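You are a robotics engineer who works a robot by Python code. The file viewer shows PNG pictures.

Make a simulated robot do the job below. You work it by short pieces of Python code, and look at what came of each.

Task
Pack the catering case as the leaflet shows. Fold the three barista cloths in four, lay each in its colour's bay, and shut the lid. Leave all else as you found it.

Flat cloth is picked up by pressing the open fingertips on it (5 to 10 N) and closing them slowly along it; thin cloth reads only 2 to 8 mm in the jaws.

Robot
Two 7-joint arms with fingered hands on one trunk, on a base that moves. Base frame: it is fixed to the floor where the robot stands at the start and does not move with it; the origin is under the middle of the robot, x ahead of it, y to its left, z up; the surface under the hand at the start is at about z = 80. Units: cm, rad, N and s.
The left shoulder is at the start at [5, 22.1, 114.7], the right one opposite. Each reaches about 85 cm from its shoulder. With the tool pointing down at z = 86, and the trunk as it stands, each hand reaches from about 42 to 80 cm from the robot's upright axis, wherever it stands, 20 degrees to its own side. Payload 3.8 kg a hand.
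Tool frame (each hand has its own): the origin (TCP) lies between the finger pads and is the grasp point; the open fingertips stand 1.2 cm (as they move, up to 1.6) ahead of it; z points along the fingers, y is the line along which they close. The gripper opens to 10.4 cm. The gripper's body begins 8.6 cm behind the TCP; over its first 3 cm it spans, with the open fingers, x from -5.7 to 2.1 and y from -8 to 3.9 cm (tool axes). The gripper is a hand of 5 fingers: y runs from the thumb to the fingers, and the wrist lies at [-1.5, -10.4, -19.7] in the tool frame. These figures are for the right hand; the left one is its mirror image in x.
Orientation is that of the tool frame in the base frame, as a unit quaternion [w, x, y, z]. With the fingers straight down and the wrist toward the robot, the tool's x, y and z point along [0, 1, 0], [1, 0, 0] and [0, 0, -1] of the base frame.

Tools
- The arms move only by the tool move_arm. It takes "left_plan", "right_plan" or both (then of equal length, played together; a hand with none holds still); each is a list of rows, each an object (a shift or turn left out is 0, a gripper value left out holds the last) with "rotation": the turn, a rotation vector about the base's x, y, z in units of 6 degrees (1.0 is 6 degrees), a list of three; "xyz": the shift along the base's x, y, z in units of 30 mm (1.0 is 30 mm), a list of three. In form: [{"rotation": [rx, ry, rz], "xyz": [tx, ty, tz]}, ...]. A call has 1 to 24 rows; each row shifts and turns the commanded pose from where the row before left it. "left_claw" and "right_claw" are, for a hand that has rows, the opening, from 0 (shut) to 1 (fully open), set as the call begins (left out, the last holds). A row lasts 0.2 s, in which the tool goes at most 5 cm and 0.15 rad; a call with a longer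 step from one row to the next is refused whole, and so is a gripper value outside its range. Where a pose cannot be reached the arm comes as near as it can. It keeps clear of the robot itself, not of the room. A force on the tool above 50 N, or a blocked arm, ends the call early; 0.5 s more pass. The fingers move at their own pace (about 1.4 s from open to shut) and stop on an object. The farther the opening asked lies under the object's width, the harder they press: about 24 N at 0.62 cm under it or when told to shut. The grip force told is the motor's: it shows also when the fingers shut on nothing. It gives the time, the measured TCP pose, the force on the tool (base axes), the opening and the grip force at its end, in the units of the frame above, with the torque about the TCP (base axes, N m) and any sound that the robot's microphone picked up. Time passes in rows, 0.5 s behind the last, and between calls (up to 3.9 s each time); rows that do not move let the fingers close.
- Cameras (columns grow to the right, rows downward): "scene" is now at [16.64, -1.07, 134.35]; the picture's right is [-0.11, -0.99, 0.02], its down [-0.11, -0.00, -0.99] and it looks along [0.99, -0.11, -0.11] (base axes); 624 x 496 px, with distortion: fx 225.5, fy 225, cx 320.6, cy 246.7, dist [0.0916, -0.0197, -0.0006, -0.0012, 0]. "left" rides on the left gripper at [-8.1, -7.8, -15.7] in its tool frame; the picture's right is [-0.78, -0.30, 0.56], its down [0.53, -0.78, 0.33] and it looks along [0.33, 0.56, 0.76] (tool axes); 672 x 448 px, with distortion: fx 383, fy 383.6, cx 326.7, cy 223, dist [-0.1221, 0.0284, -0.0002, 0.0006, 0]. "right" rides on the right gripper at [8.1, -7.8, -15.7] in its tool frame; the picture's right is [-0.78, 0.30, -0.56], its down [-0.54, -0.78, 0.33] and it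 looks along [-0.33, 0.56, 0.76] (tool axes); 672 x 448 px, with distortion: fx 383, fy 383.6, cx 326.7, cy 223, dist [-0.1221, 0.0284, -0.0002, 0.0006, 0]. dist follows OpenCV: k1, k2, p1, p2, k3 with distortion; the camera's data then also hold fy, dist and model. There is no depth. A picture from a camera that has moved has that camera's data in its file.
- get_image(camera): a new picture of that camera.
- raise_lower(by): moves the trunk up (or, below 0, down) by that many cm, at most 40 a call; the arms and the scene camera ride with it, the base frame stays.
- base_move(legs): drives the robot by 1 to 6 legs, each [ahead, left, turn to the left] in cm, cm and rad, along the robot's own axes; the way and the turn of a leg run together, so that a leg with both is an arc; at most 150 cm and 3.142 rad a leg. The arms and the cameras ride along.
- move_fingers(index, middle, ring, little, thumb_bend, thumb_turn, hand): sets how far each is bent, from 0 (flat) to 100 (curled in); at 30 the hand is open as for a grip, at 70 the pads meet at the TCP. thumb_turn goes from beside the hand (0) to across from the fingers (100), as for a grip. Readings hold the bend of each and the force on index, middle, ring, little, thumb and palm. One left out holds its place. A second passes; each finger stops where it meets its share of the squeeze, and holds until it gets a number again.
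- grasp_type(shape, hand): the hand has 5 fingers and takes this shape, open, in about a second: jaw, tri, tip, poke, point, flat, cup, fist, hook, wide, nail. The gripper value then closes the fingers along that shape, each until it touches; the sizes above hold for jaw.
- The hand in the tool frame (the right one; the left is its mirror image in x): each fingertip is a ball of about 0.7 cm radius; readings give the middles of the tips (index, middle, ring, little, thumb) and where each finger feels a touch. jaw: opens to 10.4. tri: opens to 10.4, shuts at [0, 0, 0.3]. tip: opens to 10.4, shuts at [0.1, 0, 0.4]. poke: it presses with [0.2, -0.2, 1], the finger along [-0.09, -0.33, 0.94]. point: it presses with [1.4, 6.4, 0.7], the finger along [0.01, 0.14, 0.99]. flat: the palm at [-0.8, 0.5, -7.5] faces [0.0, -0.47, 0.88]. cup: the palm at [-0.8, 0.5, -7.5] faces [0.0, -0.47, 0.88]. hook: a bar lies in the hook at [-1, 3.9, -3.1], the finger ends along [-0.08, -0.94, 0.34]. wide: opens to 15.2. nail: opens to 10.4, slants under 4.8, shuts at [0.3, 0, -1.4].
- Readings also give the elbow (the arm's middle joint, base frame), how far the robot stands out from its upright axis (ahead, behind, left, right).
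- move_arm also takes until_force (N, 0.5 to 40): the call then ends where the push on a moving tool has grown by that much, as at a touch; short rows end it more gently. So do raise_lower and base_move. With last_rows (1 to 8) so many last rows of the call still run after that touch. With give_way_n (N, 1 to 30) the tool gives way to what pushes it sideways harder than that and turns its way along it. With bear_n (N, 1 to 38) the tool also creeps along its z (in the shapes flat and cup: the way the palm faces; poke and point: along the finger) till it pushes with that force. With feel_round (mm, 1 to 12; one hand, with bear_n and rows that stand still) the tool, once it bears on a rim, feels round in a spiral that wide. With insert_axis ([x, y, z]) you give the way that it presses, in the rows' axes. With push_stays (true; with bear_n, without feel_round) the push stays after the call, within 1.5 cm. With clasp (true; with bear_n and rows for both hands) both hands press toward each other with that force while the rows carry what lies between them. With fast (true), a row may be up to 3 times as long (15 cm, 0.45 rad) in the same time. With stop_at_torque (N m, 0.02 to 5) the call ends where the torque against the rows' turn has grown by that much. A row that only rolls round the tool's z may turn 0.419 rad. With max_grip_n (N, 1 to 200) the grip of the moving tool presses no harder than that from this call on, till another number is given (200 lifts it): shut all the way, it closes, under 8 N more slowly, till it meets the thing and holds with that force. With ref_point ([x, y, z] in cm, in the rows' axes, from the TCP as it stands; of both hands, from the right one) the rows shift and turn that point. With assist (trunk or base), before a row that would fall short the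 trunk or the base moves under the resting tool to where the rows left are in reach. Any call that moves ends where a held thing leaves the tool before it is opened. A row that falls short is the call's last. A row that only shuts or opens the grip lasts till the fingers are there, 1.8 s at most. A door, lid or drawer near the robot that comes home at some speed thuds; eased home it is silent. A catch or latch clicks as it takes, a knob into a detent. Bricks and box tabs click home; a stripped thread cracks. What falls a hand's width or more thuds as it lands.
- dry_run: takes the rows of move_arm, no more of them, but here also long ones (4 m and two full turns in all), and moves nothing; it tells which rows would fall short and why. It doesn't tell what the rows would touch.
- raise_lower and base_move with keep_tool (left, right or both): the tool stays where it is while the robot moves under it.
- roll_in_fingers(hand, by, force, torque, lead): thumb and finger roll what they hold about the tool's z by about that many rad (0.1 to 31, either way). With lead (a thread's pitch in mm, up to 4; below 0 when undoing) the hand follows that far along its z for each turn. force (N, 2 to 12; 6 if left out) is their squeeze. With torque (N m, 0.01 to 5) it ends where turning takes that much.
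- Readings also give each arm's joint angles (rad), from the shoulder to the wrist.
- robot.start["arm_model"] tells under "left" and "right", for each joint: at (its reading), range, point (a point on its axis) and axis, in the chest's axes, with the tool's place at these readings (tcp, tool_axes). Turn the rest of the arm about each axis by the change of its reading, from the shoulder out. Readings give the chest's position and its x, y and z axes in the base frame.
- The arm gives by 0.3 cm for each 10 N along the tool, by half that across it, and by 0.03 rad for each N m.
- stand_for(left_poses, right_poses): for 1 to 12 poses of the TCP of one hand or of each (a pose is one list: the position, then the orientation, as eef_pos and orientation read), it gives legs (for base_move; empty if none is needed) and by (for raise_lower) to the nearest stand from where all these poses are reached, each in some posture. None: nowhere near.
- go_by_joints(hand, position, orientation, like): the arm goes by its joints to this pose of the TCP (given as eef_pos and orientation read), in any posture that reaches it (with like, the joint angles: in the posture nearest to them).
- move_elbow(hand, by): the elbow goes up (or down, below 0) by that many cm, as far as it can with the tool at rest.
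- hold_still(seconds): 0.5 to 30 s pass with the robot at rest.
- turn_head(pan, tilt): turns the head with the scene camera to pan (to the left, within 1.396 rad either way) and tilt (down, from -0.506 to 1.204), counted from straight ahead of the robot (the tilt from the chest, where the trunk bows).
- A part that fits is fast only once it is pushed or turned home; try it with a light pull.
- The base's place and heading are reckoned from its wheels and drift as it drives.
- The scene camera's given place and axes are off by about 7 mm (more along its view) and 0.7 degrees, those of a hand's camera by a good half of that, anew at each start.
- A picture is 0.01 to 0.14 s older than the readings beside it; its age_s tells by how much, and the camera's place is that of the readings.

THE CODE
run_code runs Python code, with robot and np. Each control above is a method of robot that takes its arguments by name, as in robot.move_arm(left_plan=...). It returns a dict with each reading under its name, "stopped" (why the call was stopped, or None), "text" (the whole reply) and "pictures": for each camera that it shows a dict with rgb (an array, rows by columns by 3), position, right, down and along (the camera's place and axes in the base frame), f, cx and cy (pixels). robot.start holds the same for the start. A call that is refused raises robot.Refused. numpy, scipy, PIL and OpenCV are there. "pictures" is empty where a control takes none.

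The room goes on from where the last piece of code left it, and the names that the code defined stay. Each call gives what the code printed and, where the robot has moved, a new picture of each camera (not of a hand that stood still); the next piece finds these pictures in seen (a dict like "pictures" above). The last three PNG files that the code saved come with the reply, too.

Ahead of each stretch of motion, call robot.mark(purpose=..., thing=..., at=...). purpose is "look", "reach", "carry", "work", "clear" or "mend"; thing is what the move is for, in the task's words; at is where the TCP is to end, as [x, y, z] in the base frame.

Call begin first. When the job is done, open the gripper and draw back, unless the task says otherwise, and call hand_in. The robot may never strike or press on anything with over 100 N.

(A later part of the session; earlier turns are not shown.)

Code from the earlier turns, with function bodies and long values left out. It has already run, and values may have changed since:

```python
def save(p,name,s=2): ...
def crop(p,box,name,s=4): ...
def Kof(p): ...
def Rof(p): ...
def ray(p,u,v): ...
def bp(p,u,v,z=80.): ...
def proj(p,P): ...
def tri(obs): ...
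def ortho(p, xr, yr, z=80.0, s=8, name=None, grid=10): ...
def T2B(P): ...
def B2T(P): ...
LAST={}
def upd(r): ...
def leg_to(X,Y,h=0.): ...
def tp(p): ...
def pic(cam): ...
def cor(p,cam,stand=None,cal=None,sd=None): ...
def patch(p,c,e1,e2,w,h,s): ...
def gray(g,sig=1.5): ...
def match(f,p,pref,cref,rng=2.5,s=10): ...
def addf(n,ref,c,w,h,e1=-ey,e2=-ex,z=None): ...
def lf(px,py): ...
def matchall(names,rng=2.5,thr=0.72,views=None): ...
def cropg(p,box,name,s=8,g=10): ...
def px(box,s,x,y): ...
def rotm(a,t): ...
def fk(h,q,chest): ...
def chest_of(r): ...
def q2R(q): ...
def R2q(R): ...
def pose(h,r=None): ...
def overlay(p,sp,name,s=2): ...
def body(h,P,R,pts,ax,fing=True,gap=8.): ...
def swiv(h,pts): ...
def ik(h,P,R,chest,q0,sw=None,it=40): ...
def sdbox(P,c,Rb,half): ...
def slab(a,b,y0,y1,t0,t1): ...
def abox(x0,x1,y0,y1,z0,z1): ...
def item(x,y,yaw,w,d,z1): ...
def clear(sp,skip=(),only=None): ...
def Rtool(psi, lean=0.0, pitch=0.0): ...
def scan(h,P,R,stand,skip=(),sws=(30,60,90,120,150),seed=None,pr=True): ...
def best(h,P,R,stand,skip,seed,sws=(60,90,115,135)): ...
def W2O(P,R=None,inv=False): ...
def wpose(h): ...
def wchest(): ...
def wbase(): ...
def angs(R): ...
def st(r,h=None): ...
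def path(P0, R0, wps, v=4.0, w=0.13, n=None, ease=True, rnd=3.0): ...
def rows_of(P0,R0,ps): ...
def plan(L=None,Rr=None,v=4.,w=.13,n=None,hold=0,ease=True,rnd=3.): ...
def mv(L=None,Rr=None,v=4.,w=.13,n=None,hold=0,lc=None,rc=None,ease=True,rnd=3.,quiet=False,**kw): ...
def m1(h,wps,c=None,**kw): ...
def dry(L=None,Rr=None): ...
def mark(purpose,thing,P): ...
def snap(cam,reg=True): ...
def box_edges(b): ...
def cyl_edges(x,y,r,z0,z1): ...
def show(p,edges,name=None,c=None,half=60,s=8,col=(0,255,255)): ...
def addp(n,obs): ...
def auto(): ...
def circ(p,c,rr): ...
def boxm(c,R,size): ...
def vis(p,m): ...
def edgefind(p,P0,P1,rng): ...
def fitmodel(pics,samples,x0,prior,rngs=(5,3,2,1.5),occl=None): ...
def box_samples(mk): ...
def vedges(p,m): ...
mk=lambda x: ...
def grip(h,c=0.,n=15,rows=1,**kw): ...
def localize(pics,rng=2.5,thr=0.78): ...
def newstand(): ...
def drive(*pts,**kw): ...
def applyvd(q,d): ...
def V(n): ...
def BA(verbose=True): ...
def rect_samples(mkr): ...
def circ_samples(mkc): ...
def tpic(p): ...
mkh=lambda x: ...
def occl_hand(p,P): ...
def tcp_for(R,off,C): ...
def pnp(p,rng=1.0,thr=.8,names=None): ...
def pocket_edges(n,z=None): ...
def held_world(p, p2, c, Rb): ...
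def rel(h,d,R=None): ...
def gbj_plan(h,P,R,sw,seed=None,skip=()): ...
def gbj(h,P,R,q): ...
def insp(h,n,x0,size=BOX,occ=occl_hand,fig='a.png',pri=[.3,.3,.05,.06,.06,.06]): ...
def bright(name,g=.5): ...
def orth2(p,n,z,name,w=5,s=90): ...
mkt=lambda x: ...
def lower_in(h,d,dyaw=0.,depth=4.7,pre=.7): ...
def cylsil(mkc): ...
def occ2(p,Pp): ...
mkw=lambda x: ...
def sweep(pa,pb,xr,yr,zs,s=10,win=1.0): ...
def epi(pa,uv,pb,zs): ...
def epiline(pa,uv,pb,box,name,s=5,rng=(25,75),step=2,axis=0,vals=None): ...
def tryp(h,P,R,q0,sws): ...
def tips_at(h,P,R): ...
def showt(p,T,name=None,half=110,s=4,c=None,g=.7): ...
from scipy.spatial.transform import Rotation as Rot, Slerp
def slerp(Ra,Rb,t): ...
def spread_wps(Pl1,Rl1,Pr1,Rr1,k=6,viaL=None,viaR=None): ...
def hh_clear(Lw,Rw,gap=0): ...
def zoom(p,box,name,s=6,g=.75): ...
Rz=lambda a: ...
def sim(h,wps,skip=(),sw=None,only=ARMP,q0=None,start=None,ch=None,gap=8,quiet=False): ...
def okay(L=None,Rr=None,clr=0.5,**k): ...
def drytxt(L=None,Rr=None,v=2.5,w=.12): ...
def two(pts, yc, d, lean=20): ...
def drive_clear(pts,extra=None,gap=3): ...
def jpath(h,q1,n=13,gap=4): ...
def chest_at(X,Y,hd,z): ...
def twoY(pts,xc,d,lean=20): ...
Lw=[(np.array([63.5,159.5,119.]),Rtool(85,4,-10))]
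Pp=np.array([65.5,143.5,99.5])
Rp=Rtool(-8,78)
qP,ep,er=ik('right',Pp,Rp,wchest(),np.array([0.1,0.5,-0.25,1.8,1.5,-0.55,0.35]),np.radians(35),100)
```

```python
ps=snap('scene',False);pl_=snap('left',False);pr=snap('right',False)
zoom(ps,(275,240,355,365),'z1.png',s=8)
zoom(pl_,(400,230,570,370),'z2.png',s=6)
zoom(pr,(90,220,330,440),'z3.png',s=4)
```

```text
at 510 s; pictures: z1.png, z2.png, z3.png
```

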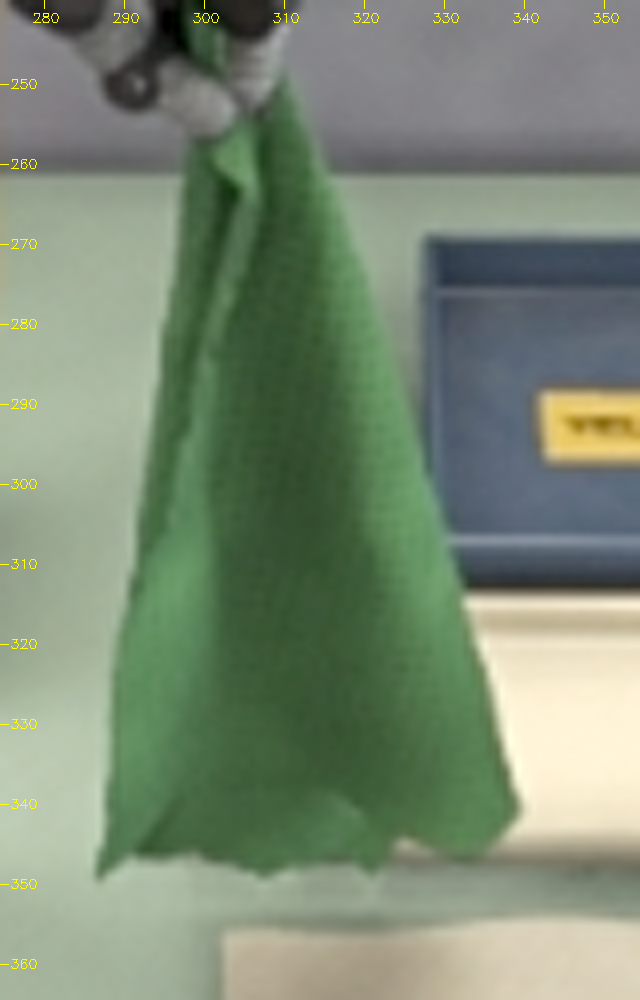

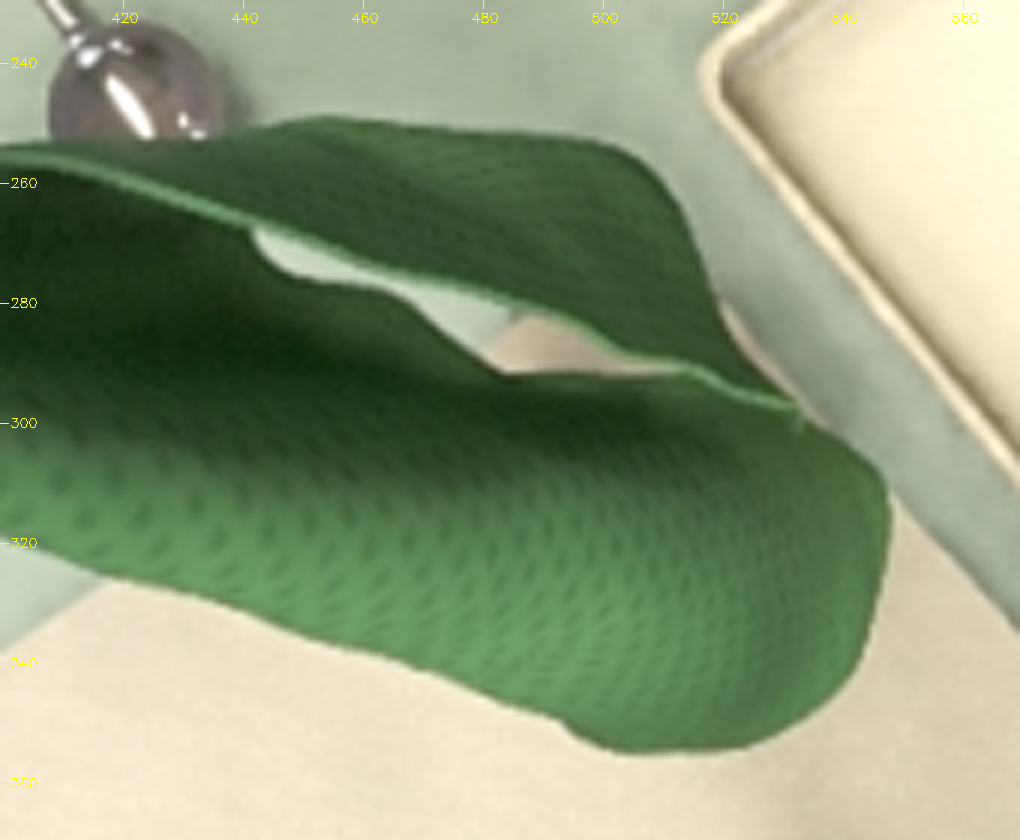

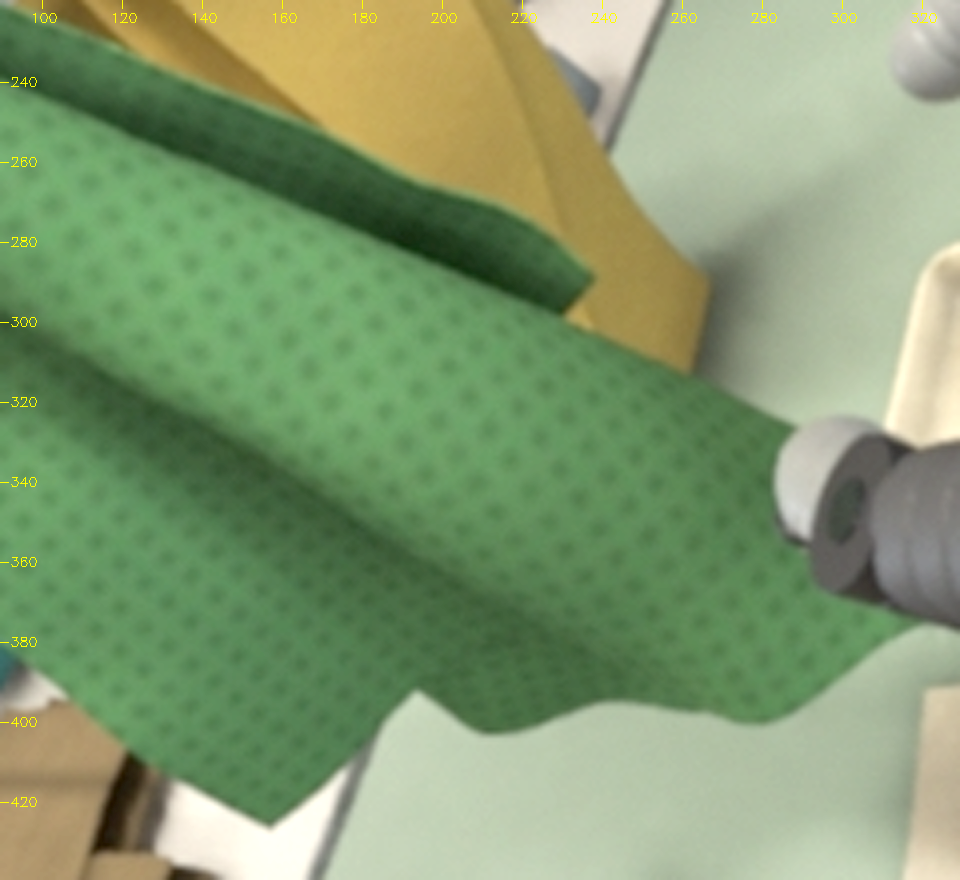

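```python
C1,e=tri([(pl_,534,298.5),(pr,238,289)]);print('corner',C1,e,proj(ps,C1))
print('other',tri([(ps,286.5,349.5),(pr,157,426)]))
def epi_match(pa,uv,pb,curve):
    # closest point of a polyline in pb to the ray of uv in pa
    curve=np.array(curve,float);best=None
    for i in range(len(curve)-1):
        for t in np.linspace(0,1,25):
            q=curve[i]+(curve[i+1]-curve[i])*t;X,e=tri([(pa,*uv),(pb,*q)]);s=sum(np.abs(x).sum() for x in e)
            if best is None or s<best[0]: best=(s,X,q)
    return np.round(best[1],1),round(best[0],1),np.round(best[2])
edgeR=[(238,289),(222,275),(195,265),(172,253),(140,240),(95,223),(0,186)]
for uv in[(513,291),(490,281),(465,275),(440,266),(410,257)]: print(uv,epi_match(pl_,uv,pr,edgeR))
# silhouette of main roll (right-most in scene)
rollR=[(230,298),(262,312),(288,327),(320,345)]
print('roll',tri([(ps,339.5,340.5),(pl_,512,354)]))
print('roll',epi_match(ps,(333,318),pl_,[(400,320),(440,332),(470,341),(500,352)]))
print('bottom',epi_match(pl_,(520,283),pr,[(238,289),(230,298),(222,307)]))
```

```text
corner [ 69.33 154.91  97.54] [array([-1.1,  0.1]), array([ 0.8, -0.9])] [[323.21 308.71]]
other (array([ 59.4 , 162.86,  95.57]), [array([-0. , -0.1]), array([0.1, 0.3])])
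(513, 291) (array([ 69. , 155.9, 103.7]), np.float64(0.0), array([165., 250.]))
(490, 281) (array([ 68.5, 157.1, 107.3]), np.float64(0.0), array([112., 229.]))
(465, 275) (array([ 68. , 157.8, 110.7]), np.float64(0.9), array([ 59., 209.]))
(440, 266) (array([ 67.6, 158.6, 113.4]), np.float64(0.6), array([ 16., 192.]))
(410, 257) (array([ 67.2, 159.5, 114.6]), np.float64(22.3), array([  0., 186.]))
roll (array([ 63.96, 151.31,  92.6 ]), [array([-1.7, -0. ]), array([2.4, 3.8])])
roll (array([ 64.6, 152.6,  99.6]), np.float64(0.4), array([500., 352.]))
bottom (array([ 69.2, 156.7,  97. ]), np.float64(0.2), array([230., 298.]))
at 510 s; pictures: none, as the robot has not moved
```

```python
Rg=Rtool(4,80);Pg=np.array([70.0,156.4,98.9])
w=[(Pg-Rg[:,2]*6.5,Rg),(Pg,Rg)]
if okay(Rr=w,gap=4):
    mark('reach','second corner of the green cloth',Pg)
    mv(Rr=w,v=2.2,w=.08,rc=.38)
pr=snap('right',False);pl_=snap('left',False)
zoom(pr,(200,140,460,400),'z3.png',s=4);zoom(pl_,(420,220,640,400),'z2.png',s=5)
```

```text
sim right worst (12.8, 'hand', 'trayC', array([ 70. , 156.4,  98.9])) err 0.0 margin 0.67 min|q6| 0.65 q [ 0.37  0.27 -0.37  1.47  1.57 -0.7   0.25] sw 24
t 511.9 stopped: None | base [ 15.04 154.98   0.  ] chest [ 13.6 155.1 126. ]
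  right [ 70.   156.3   98.85] [  4.  -80.    0.1] F [-0.1  0.  -0.9] gap 3.95 grip 0.1 ff [0.1, 0.0, 0.1, 0.0, 0.0, 0.0] 
     q [ 0.37  0.26 -0.36  1.47  1.56 -0.7   0.25] sw 23 clr (12.9, 'hand', 'trayC')
  > right joints allow a turn about the tool's z of: [2.269, -1.222]
  > stops so far: 1
at 513 s; pictures: scene, right, z3.png, z2.png
```

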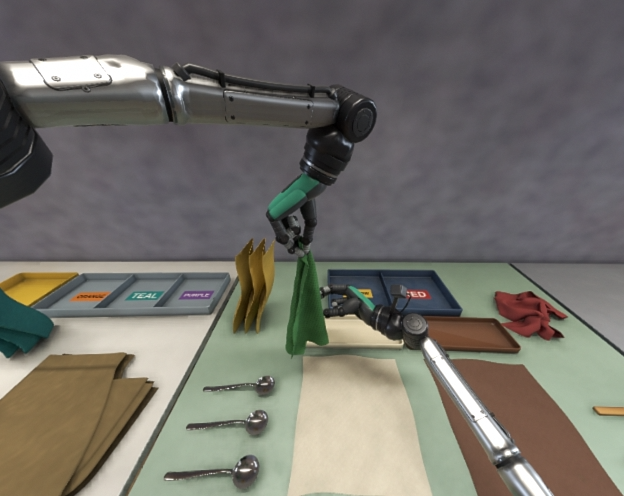

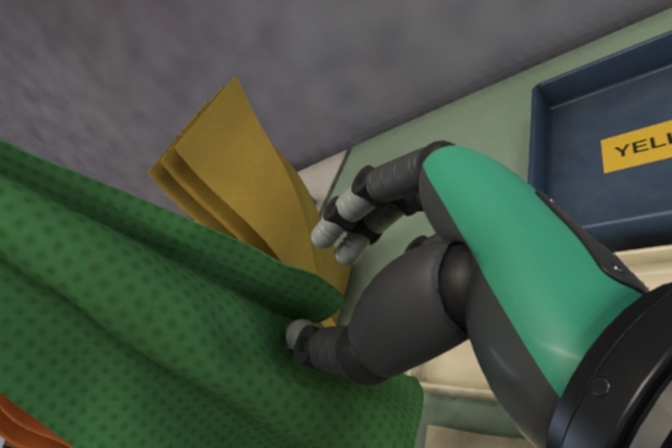

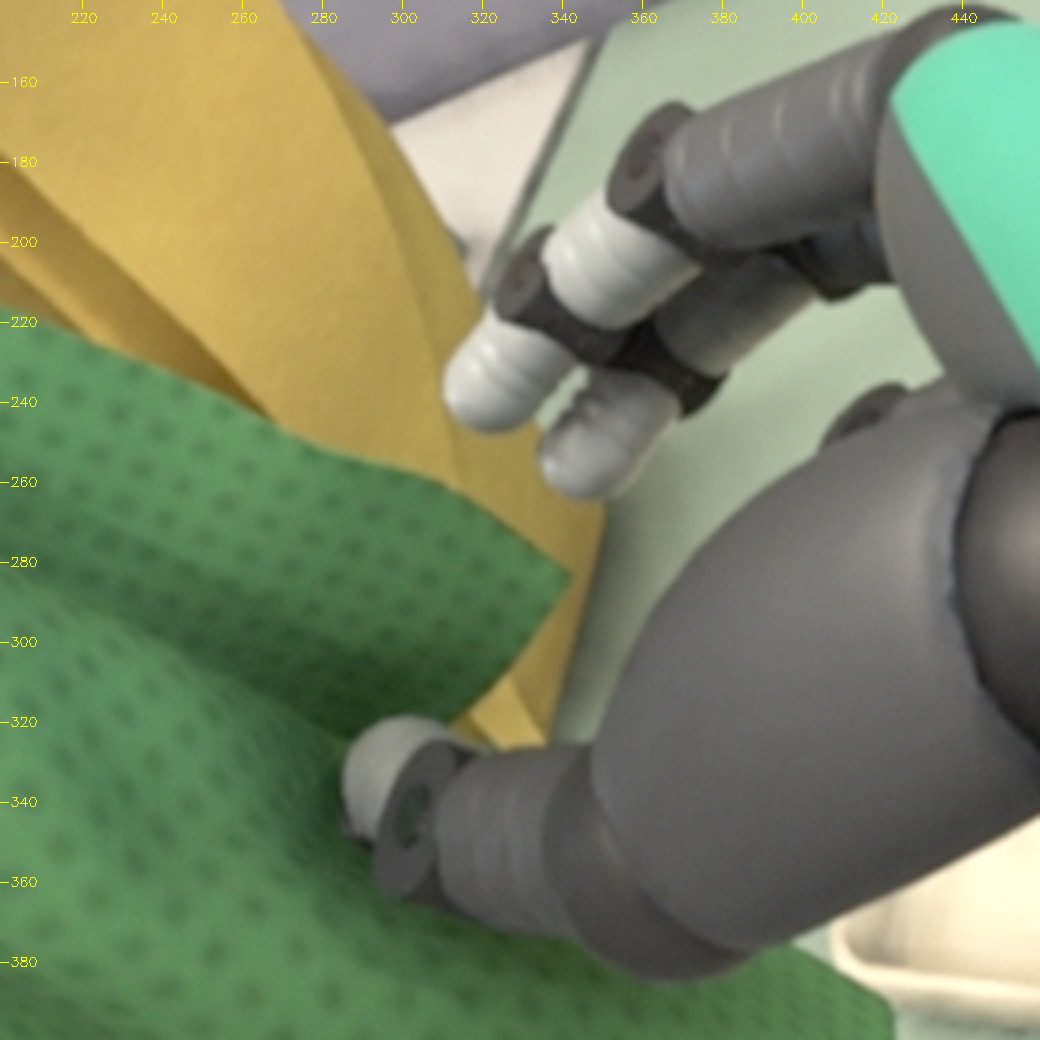

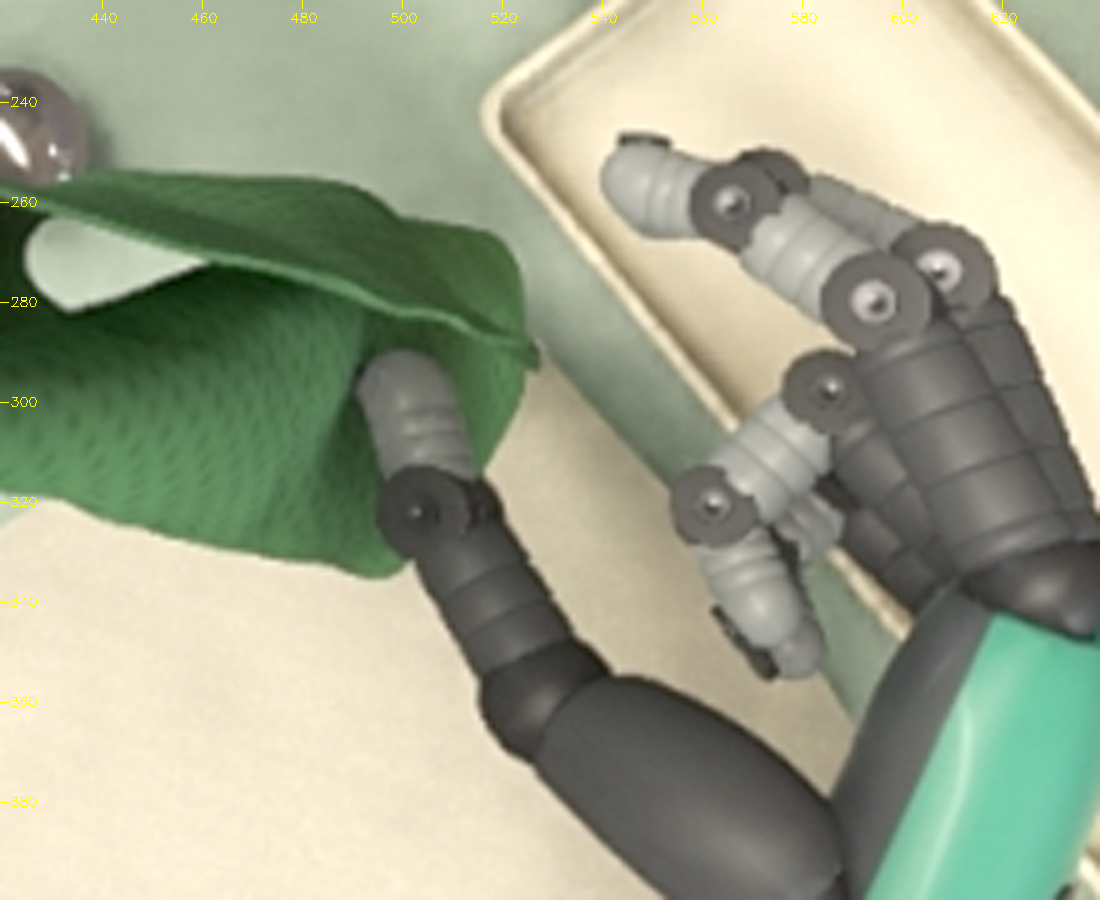

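```python
ps2=snap('right',False);pl2=snap('left',False)
C2,e=tri([(pl_,527,290),(pr,342.5,283.5)]);P,R=wpose('right');print(C2,e,'tool',R.T@(C2-P))
for uv in[(325,303),(313,319)]:
    X=epi_match(pr,uv,pl_,[(527,290),(524,275),(518,266),(500,262)]);print(X,R.T@(X[0]-P))
zoom(ps2,(200,140,460,400),'z3.png',s=3);zoom(pl2,(420,220,640,400),'z2.png',s=4)
```

```text
[ 69.85 155.47  98.74] [array([ 5.6, -0.2]), array([-6.6,  6.4])] tool [-0.25 -0.21 -0.79]
(array([ 70. , 157.8,  97.3]), np.float64(0.1), array([519., 268.])) [-1.27  0.11  1.74]
(array([ 69.3, 158.9,  96.8]), np.float64(0.5), array([505., 263.])) [-1.56 -0.52  2.96]
at 515 s; pictures: z3.png, z2.png
```

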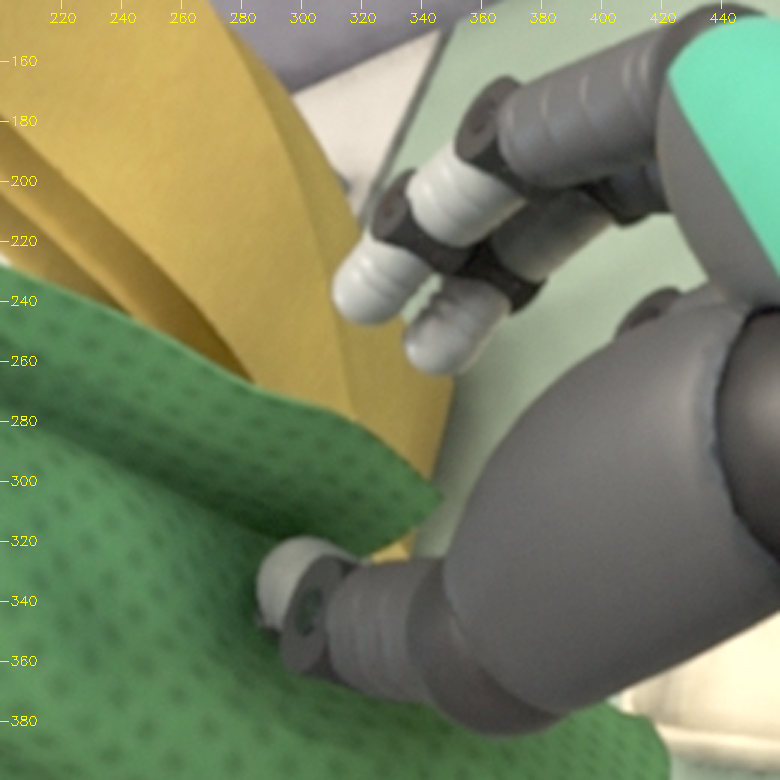

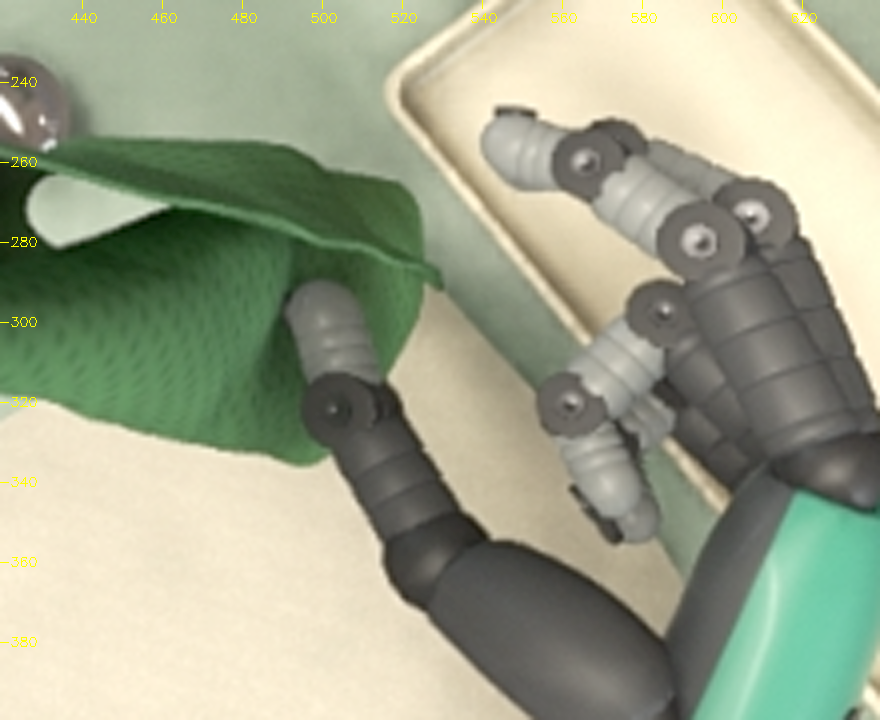

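```python
C2,e=tri([(pl2,530,291),(ps2,347,305)]);P,R=wpose('right');print(C2,e,'tool',R.T@(C2-P))
for uv in[(320,280),(282,267),(240,248)]:
    X=epi_match(ps2,uv,pl2,[(530,291),(523,286),(510,281),(495,279),(475,273),(450,265)]);print(X,R.T@(X[0]-P))
pa=snap('right',False);pb=snap('left',False)
zoom(pa,(200,140,460,400),'z3.png',s=3);zoom(pb,(420,220,640,400),'z2.png',s=4)
```

```text
[ 69.58 155.55  97.69] [array([ 0.5, -0. ]), array([-0.6,  0.5])] tool [-1.27 -0.47 -0.51]
(array([ 69.7, 155.4,  99.8]), np.float64(0.6), array([530., 291.])) [ 0.78 -0.36 -1.03]
(array([ 69.5, 156.2, 101.5]), np.float64(0.3), array([519., 285.])) [ 2.6  -0.5  -0.53]
(array([ 69.2, 156.7, 103.6]), np.float64(0.3), array([509., 281.])) [ 4.76 -0.76 -0.38]
at 515 s; pictures: z3.png, z2.png
```

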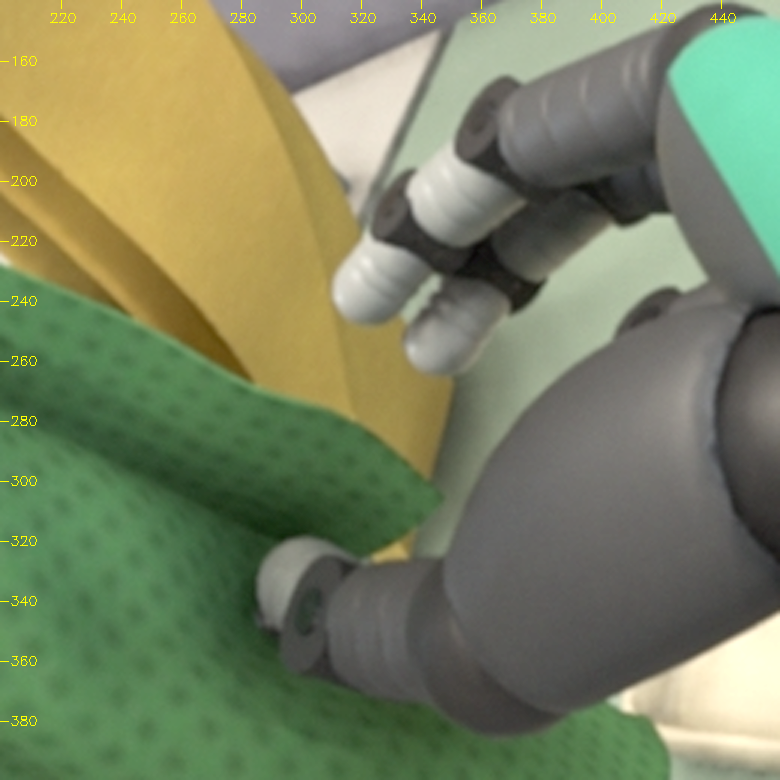

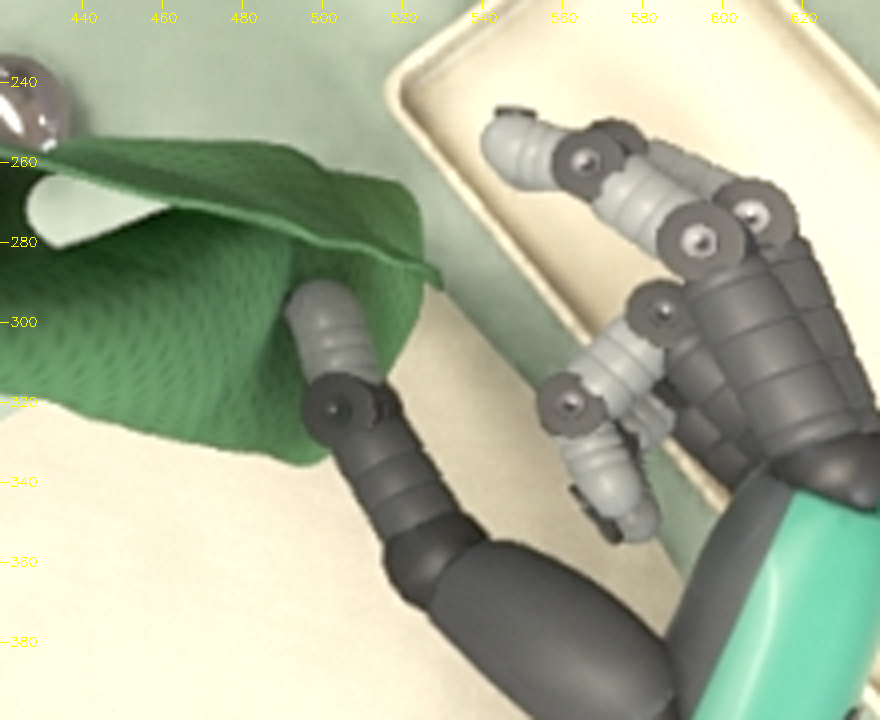

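```python
P,R=wpose('right')
mark('reach','second corner of the green cloth',P+[0,.35,.15])
r=mv(Rr=[(P+[0,.35,.15],R)],n=1,ease=False,hold=3,rc=0.,max_grip_n=20)
print(r['right_fingertips'])
pa=snap('right',False);pb=snap('left',False)
zoom(pa,(200,140,460,400),'z3.png',s=3);zoom(pb,(420,220,640,400),'z2.png',s=4)
```

```text
t 516.2 stopped: None | base [ 15.04 154.98   0.  ] chest [ 13.6 155.1 126. ]
  right [ 70.01 156.84  98.96] [  4.1 -79.8   0.1] F [ 1.   0.1 -0.7] gap 0.76 grip 0.1 ff [0.0, 0.0, 0.0, 0.0, 0.0, 0.0] 
     q [ 0.37  0.26 -0.37  1.47  1.55 -0.7   0.26] sw 23 clr (12.9, 'hand', 'trayC')
  > right joints allow a turn about the tool's z of: [2.269, -1.222]
  > stops so far: 1
[[0.88, 1.31, 0.34], [-0.93, 0.8, 0.51], [-2.53, -0.73, -5.61], [-3.57, -0.82, -6.23], [-0.01, -1.36, 0.27]]
at 517 s; pictures: scene, right, z3.png, z2.png
```

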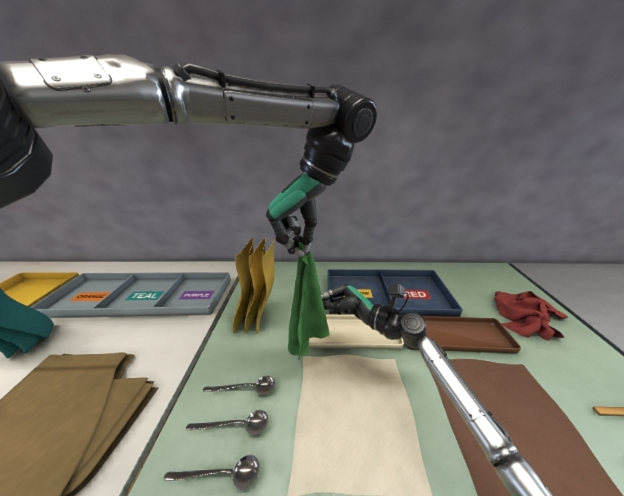

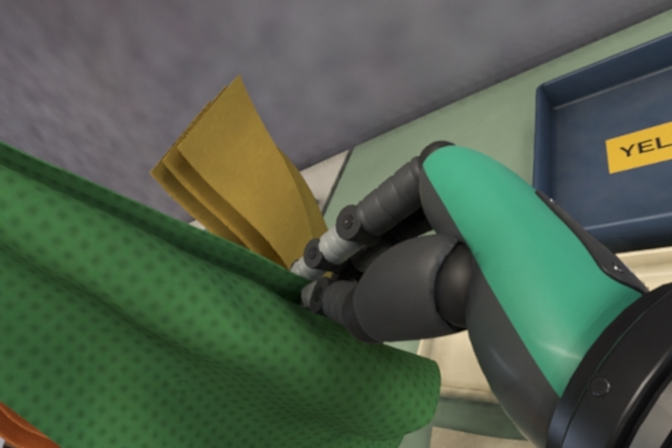

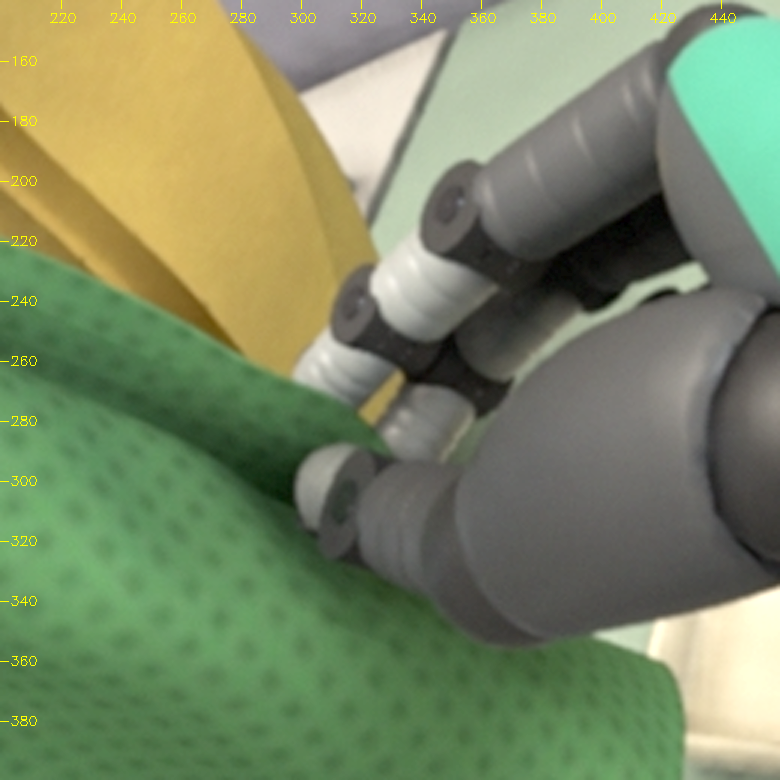

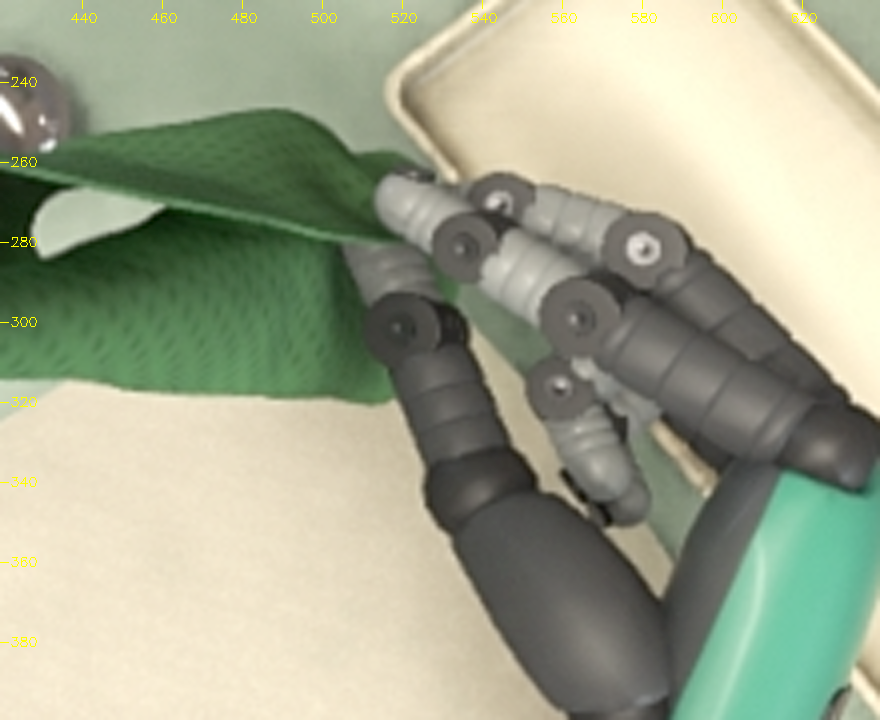

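```python
r=grip('right',0.,20)
def rel_pose(P,R,b1):
    # pose that becomes (P,R) after driving to b1=(X,Y,hd deg)
    b0=wbase();Rm=Rot.from_euler('z',b0[2]-np.radians(b1[2])).as_matrix()
    return Rm@(np.array(P,float)-[b1[0],b1[1],0])+[b0[0],b0[1],0],Rm@R
B1=(10,113,-70)
Lq,Rq=twoY([(74.5,118.5,0)],48.4,22.)
(Pl1,Rl1),(Pr1,Rr1)=rel_pose(*Lq[0],B1),rel_pose(*Rq[0],B1);print(Pl1,Pr1)
Lw,Rw=spread_wps(Pl1,Rl1,Pr1,Rr1,8)
print(okay(Lw,Rw,gap=0));hh_clear(Lw,Rw)
```

```text
t 521.7 stopped: None | base [ 15.04 154.98   0.  ] chest [ 13.6 155.1 126. ]
  right [ 70.01 156.84  98.97] [  4.1 -79.8   0.1] F [ 0.6  0.2 -0.3] gap 0.0 grip 19.9 ff [0.1, 0.0, 0.1, 0.1, 0.0, 0.0] 
     q [ 0.37  0.26 -0.37  1.47  1.55 -0.7   0.26] sw 23 clr (12.9, 'hand', 'trayC')
  > right joints allow a turn about the tool's z of: [2.269, -1.222]
  > stops so far: 1
  tips [[0.97, 0.22, 0.46], [-0.92, -0.41, 0.2], [-2.5, -0.49, -6.57], [-3.69, -0.54, -7.07], [0.19, -0.5, 0.25]]
[ 68.11 188.24 118.5 ] [ 60.59 167.57 118.5 ]
sim left worst (15.9, 'hand', 'yellow', array([ 68.1, 188.2, 118.5])) err 0.0 margin 0.13 min|q6| 1.11 q [ 2.05  1.23 -1.82  1.46  2.09 -1.13 -0.06] sw 89
sim right worst (14.1, 'hand', 'trayC', array([ 69.4, 157.2,  99.8])) err 0.01 margin 0.01 min|q6| 0.66 q [ 1.28 -0.03 -0.97  1.75  0.48 -2.    1.63] sw 53
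True
hand-hand (np.float64(12.2), 'cam', 'cam', 21) dist 20.2 22.0
at 522 s; pictures: scene
```

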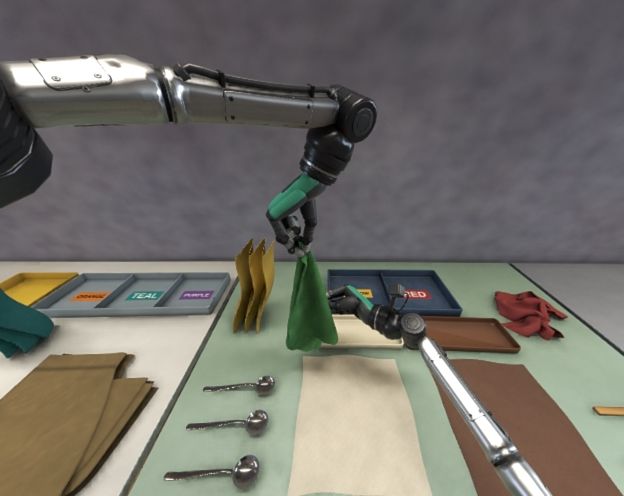

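```python
Lq,Rq=twoY([(74.5,115.5,0)],48.4,22.)
(Pl1,Rl1),(Pr1,Rr1)=rel_pose(*Lq[0],B1),rel_pose(*Rq[0],B1)
Lw,Rw=spread_wps(Pl1,Rl1,Pr1,Rr1,8)
if okay(Lw,Rw,gap=0):
    mark('work','spread the green cloth',Pr1)
    mv(Lw,Rw,v=2.5,w=.10)
```

```text
sim left worst (13.2, 'hand', 'yellow', array([ 68.1, 188.2, 115.5])) err 0.0 margin 0.13 min|q6| 1.05 q [ 2.02  1.25 -1.86  1.49  2.09 -1.06 -0.09] sw 91
sim right worst (13.9, 'hand', 'trayC', array([ 69.4, 157.2,  99.6])) err 0.01 margin 0.0 min|q6| 0.65 q [ 1.08 -0.1  -0.9   1.78  0.24 -2.01  1.49] sw 41
t 527.0 stopped: None | base [ 15.04 154.98   0.  ] chest [ 13.6 155.1 126. ]
  left [ 68.16 188.35 115.69] [-19.5  20.3  -0.3] F [-0.5  0.5 -0.3] gap 0.0 grip 20.1 ff [0.0, 0.0, 0.1, 0.0, 0.0, 0.0] 
     q [ 2.04  1.24 -1.88  1.48  2.1  -1.07 -0.08] sw 92 clr (13.5, 'hand', 'yellow')
  right [ 60.56 167.4  115.6 ] [-19.9 -20.5  -0. ] F [ 0.7 -0.3 -0.5] gap 0.0 grip 20.2 ff [0.0, 0.0, 0.0, 0.0, 0.1, 0.0] 
     q [ 1.34  0.07 -1.12  1.79  0.6  -1.89  1.77] sw 62 clr (20.5, 'hand', 'yellow')
  > left joints allow a turn about the tool's z of: [1.222, -2.443]
  > right joints allow a turn about the tool's z of: [1.396, -4.363]
  > stops so far: 1
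at 527 s; pictures: scene, right, left
```

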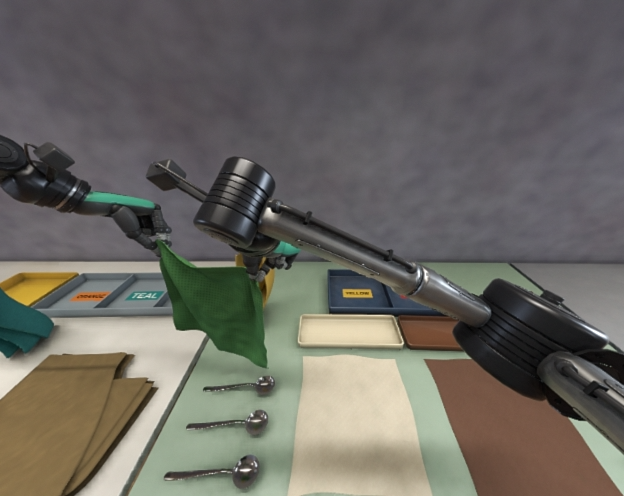

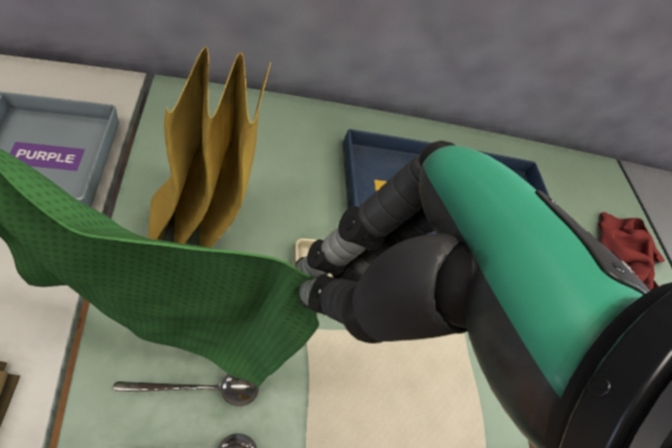

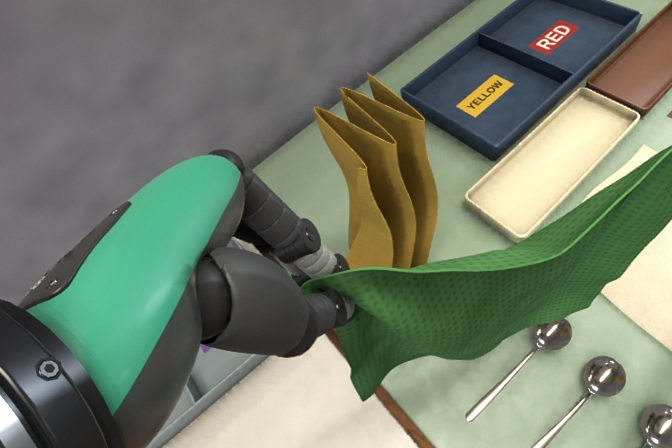

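```python
ps=snap('scene',False);pl_=snap('left',False);pr=snap('right',False)
zoom(ps,(130,215,300,385),'z1.png',s=6)
save(pl_,'a_left.png');save(pr,'a_right.png')
ex=[(np.array([x,y,z]),1.5,'cloth') for x,y in((68.8,190),(64.3,178),(60,165.5)) for z in(90,100,110)]
drive_clear([(10,113,np.radians(-70))],ex,gap=0)
```

```text
drive clearance (1.5, 'cloth', 'yellow', array([ 14.3, 148.5,  -0.2]))
at 529 s; pictures: z1.png, a_left.png, a_right.png
```

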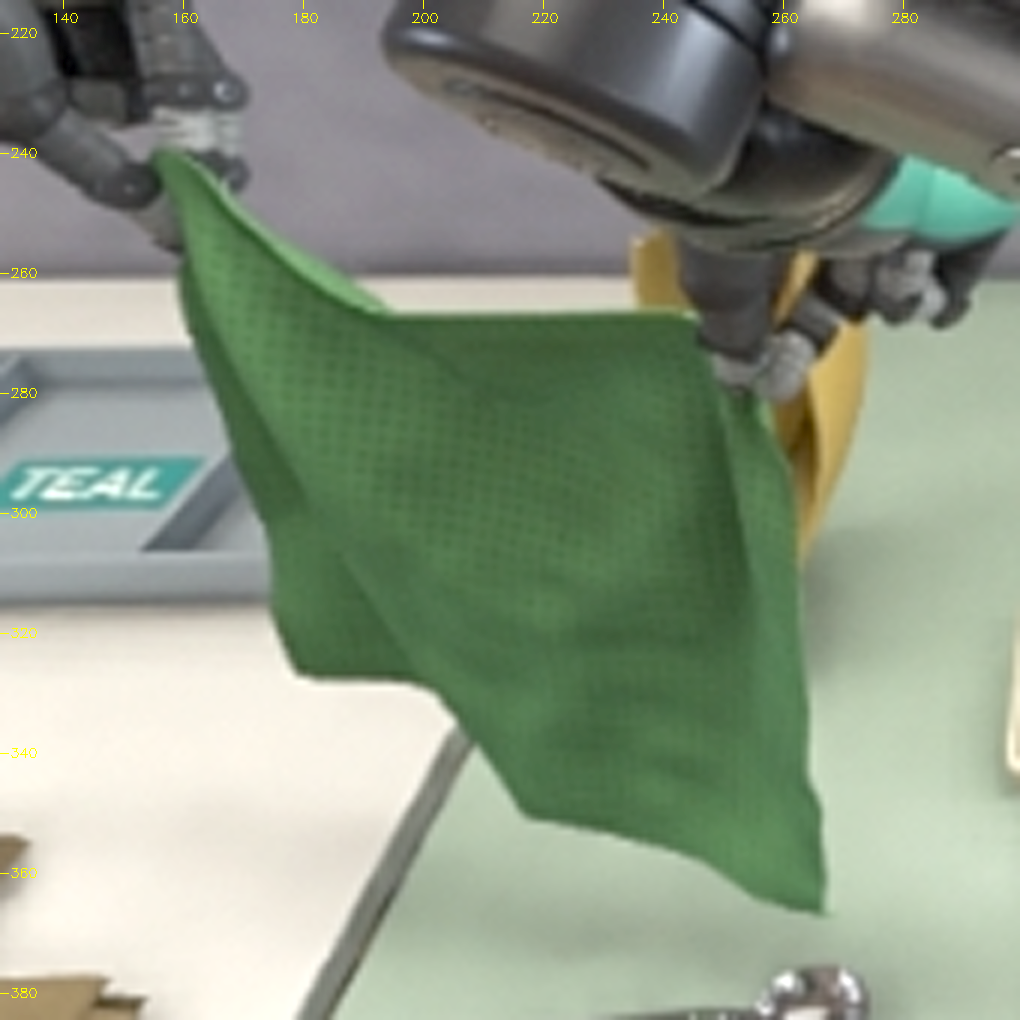

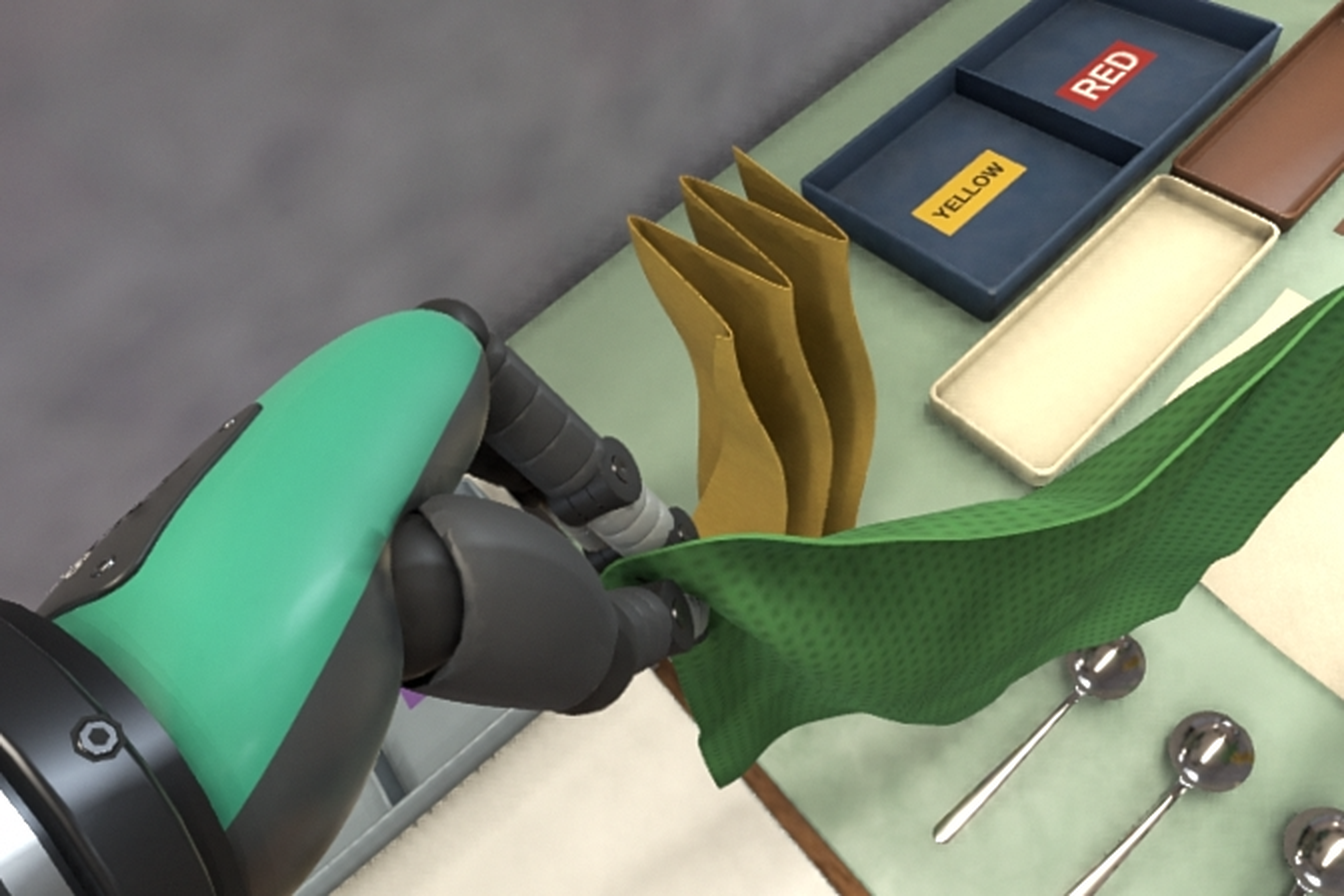

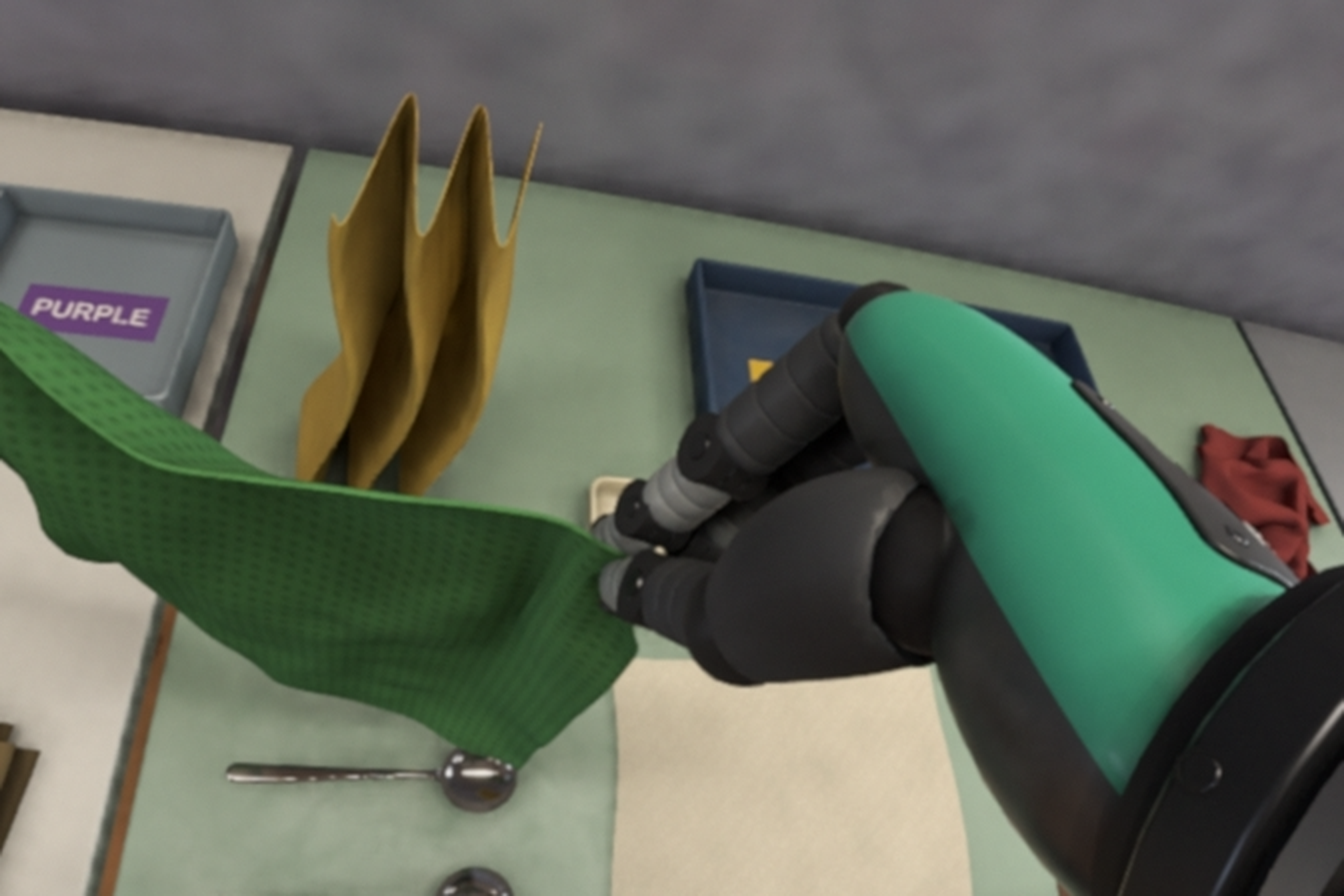

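```python
LL,e=tri([(ps,179,327),(pl_,360.5,393)]);print('low left',LL,e,LL-wpose('left')[0])
LR,e=tri([(ps,267,366.5),(pr,259,383)]);print('low right',LR,e,LR-wpose('right')[0],np.linalg.norm(LL-LR))
T,e=tri([(ps,155.5,239),(pl_,302,288)]);P,R=wpose('left');print('left tip',T,e,R.T@(T-P),T-P)
M,e=tri([(ps,195,267),(pl_,560,253),(pr,80,233)]);print('sag',M,e)
drive_clear([(8,138,np.radians(-15)),(10,113,np.radians(-70))],ex,gap=0)
drive_clear([(7,113,np.radians(-70))],ex,gap=0)
```

```text
low left [ 68.46 191.91  91.94] [array([ 0.1, -0.1]), array([-0. ,  0.3])] [  0.3    3.56 -23.75]
low right [ 59.51 167.8   89.26] [array([ 0.1, -0.1]), array([-0.2,  0.1])] [ -1.05   0.39 -26.34] 25.85585097134231
left tip [ 68.87 189.04 117.53] [array([-0.8,  0.5]), array([-0.2, -3.4])] [ 0.2   0.43 -2.04] [0.71 0.69 1.84]
sag [ 62.31 178.86 115.49] [array([-1.3,  0.2]), array([-1. , -1.6]), array([3.6, 0.6])]
drive clearance (5.3, 'cloth', 'yellow', array([ 12.2, 148. ,  -0.1]))
drive clearance (1.9, 'cloth', 'yellow', array([ 13.8, 148.5,  -0.2]))
at 529 s; pictures: none, as the robot has not moved
```

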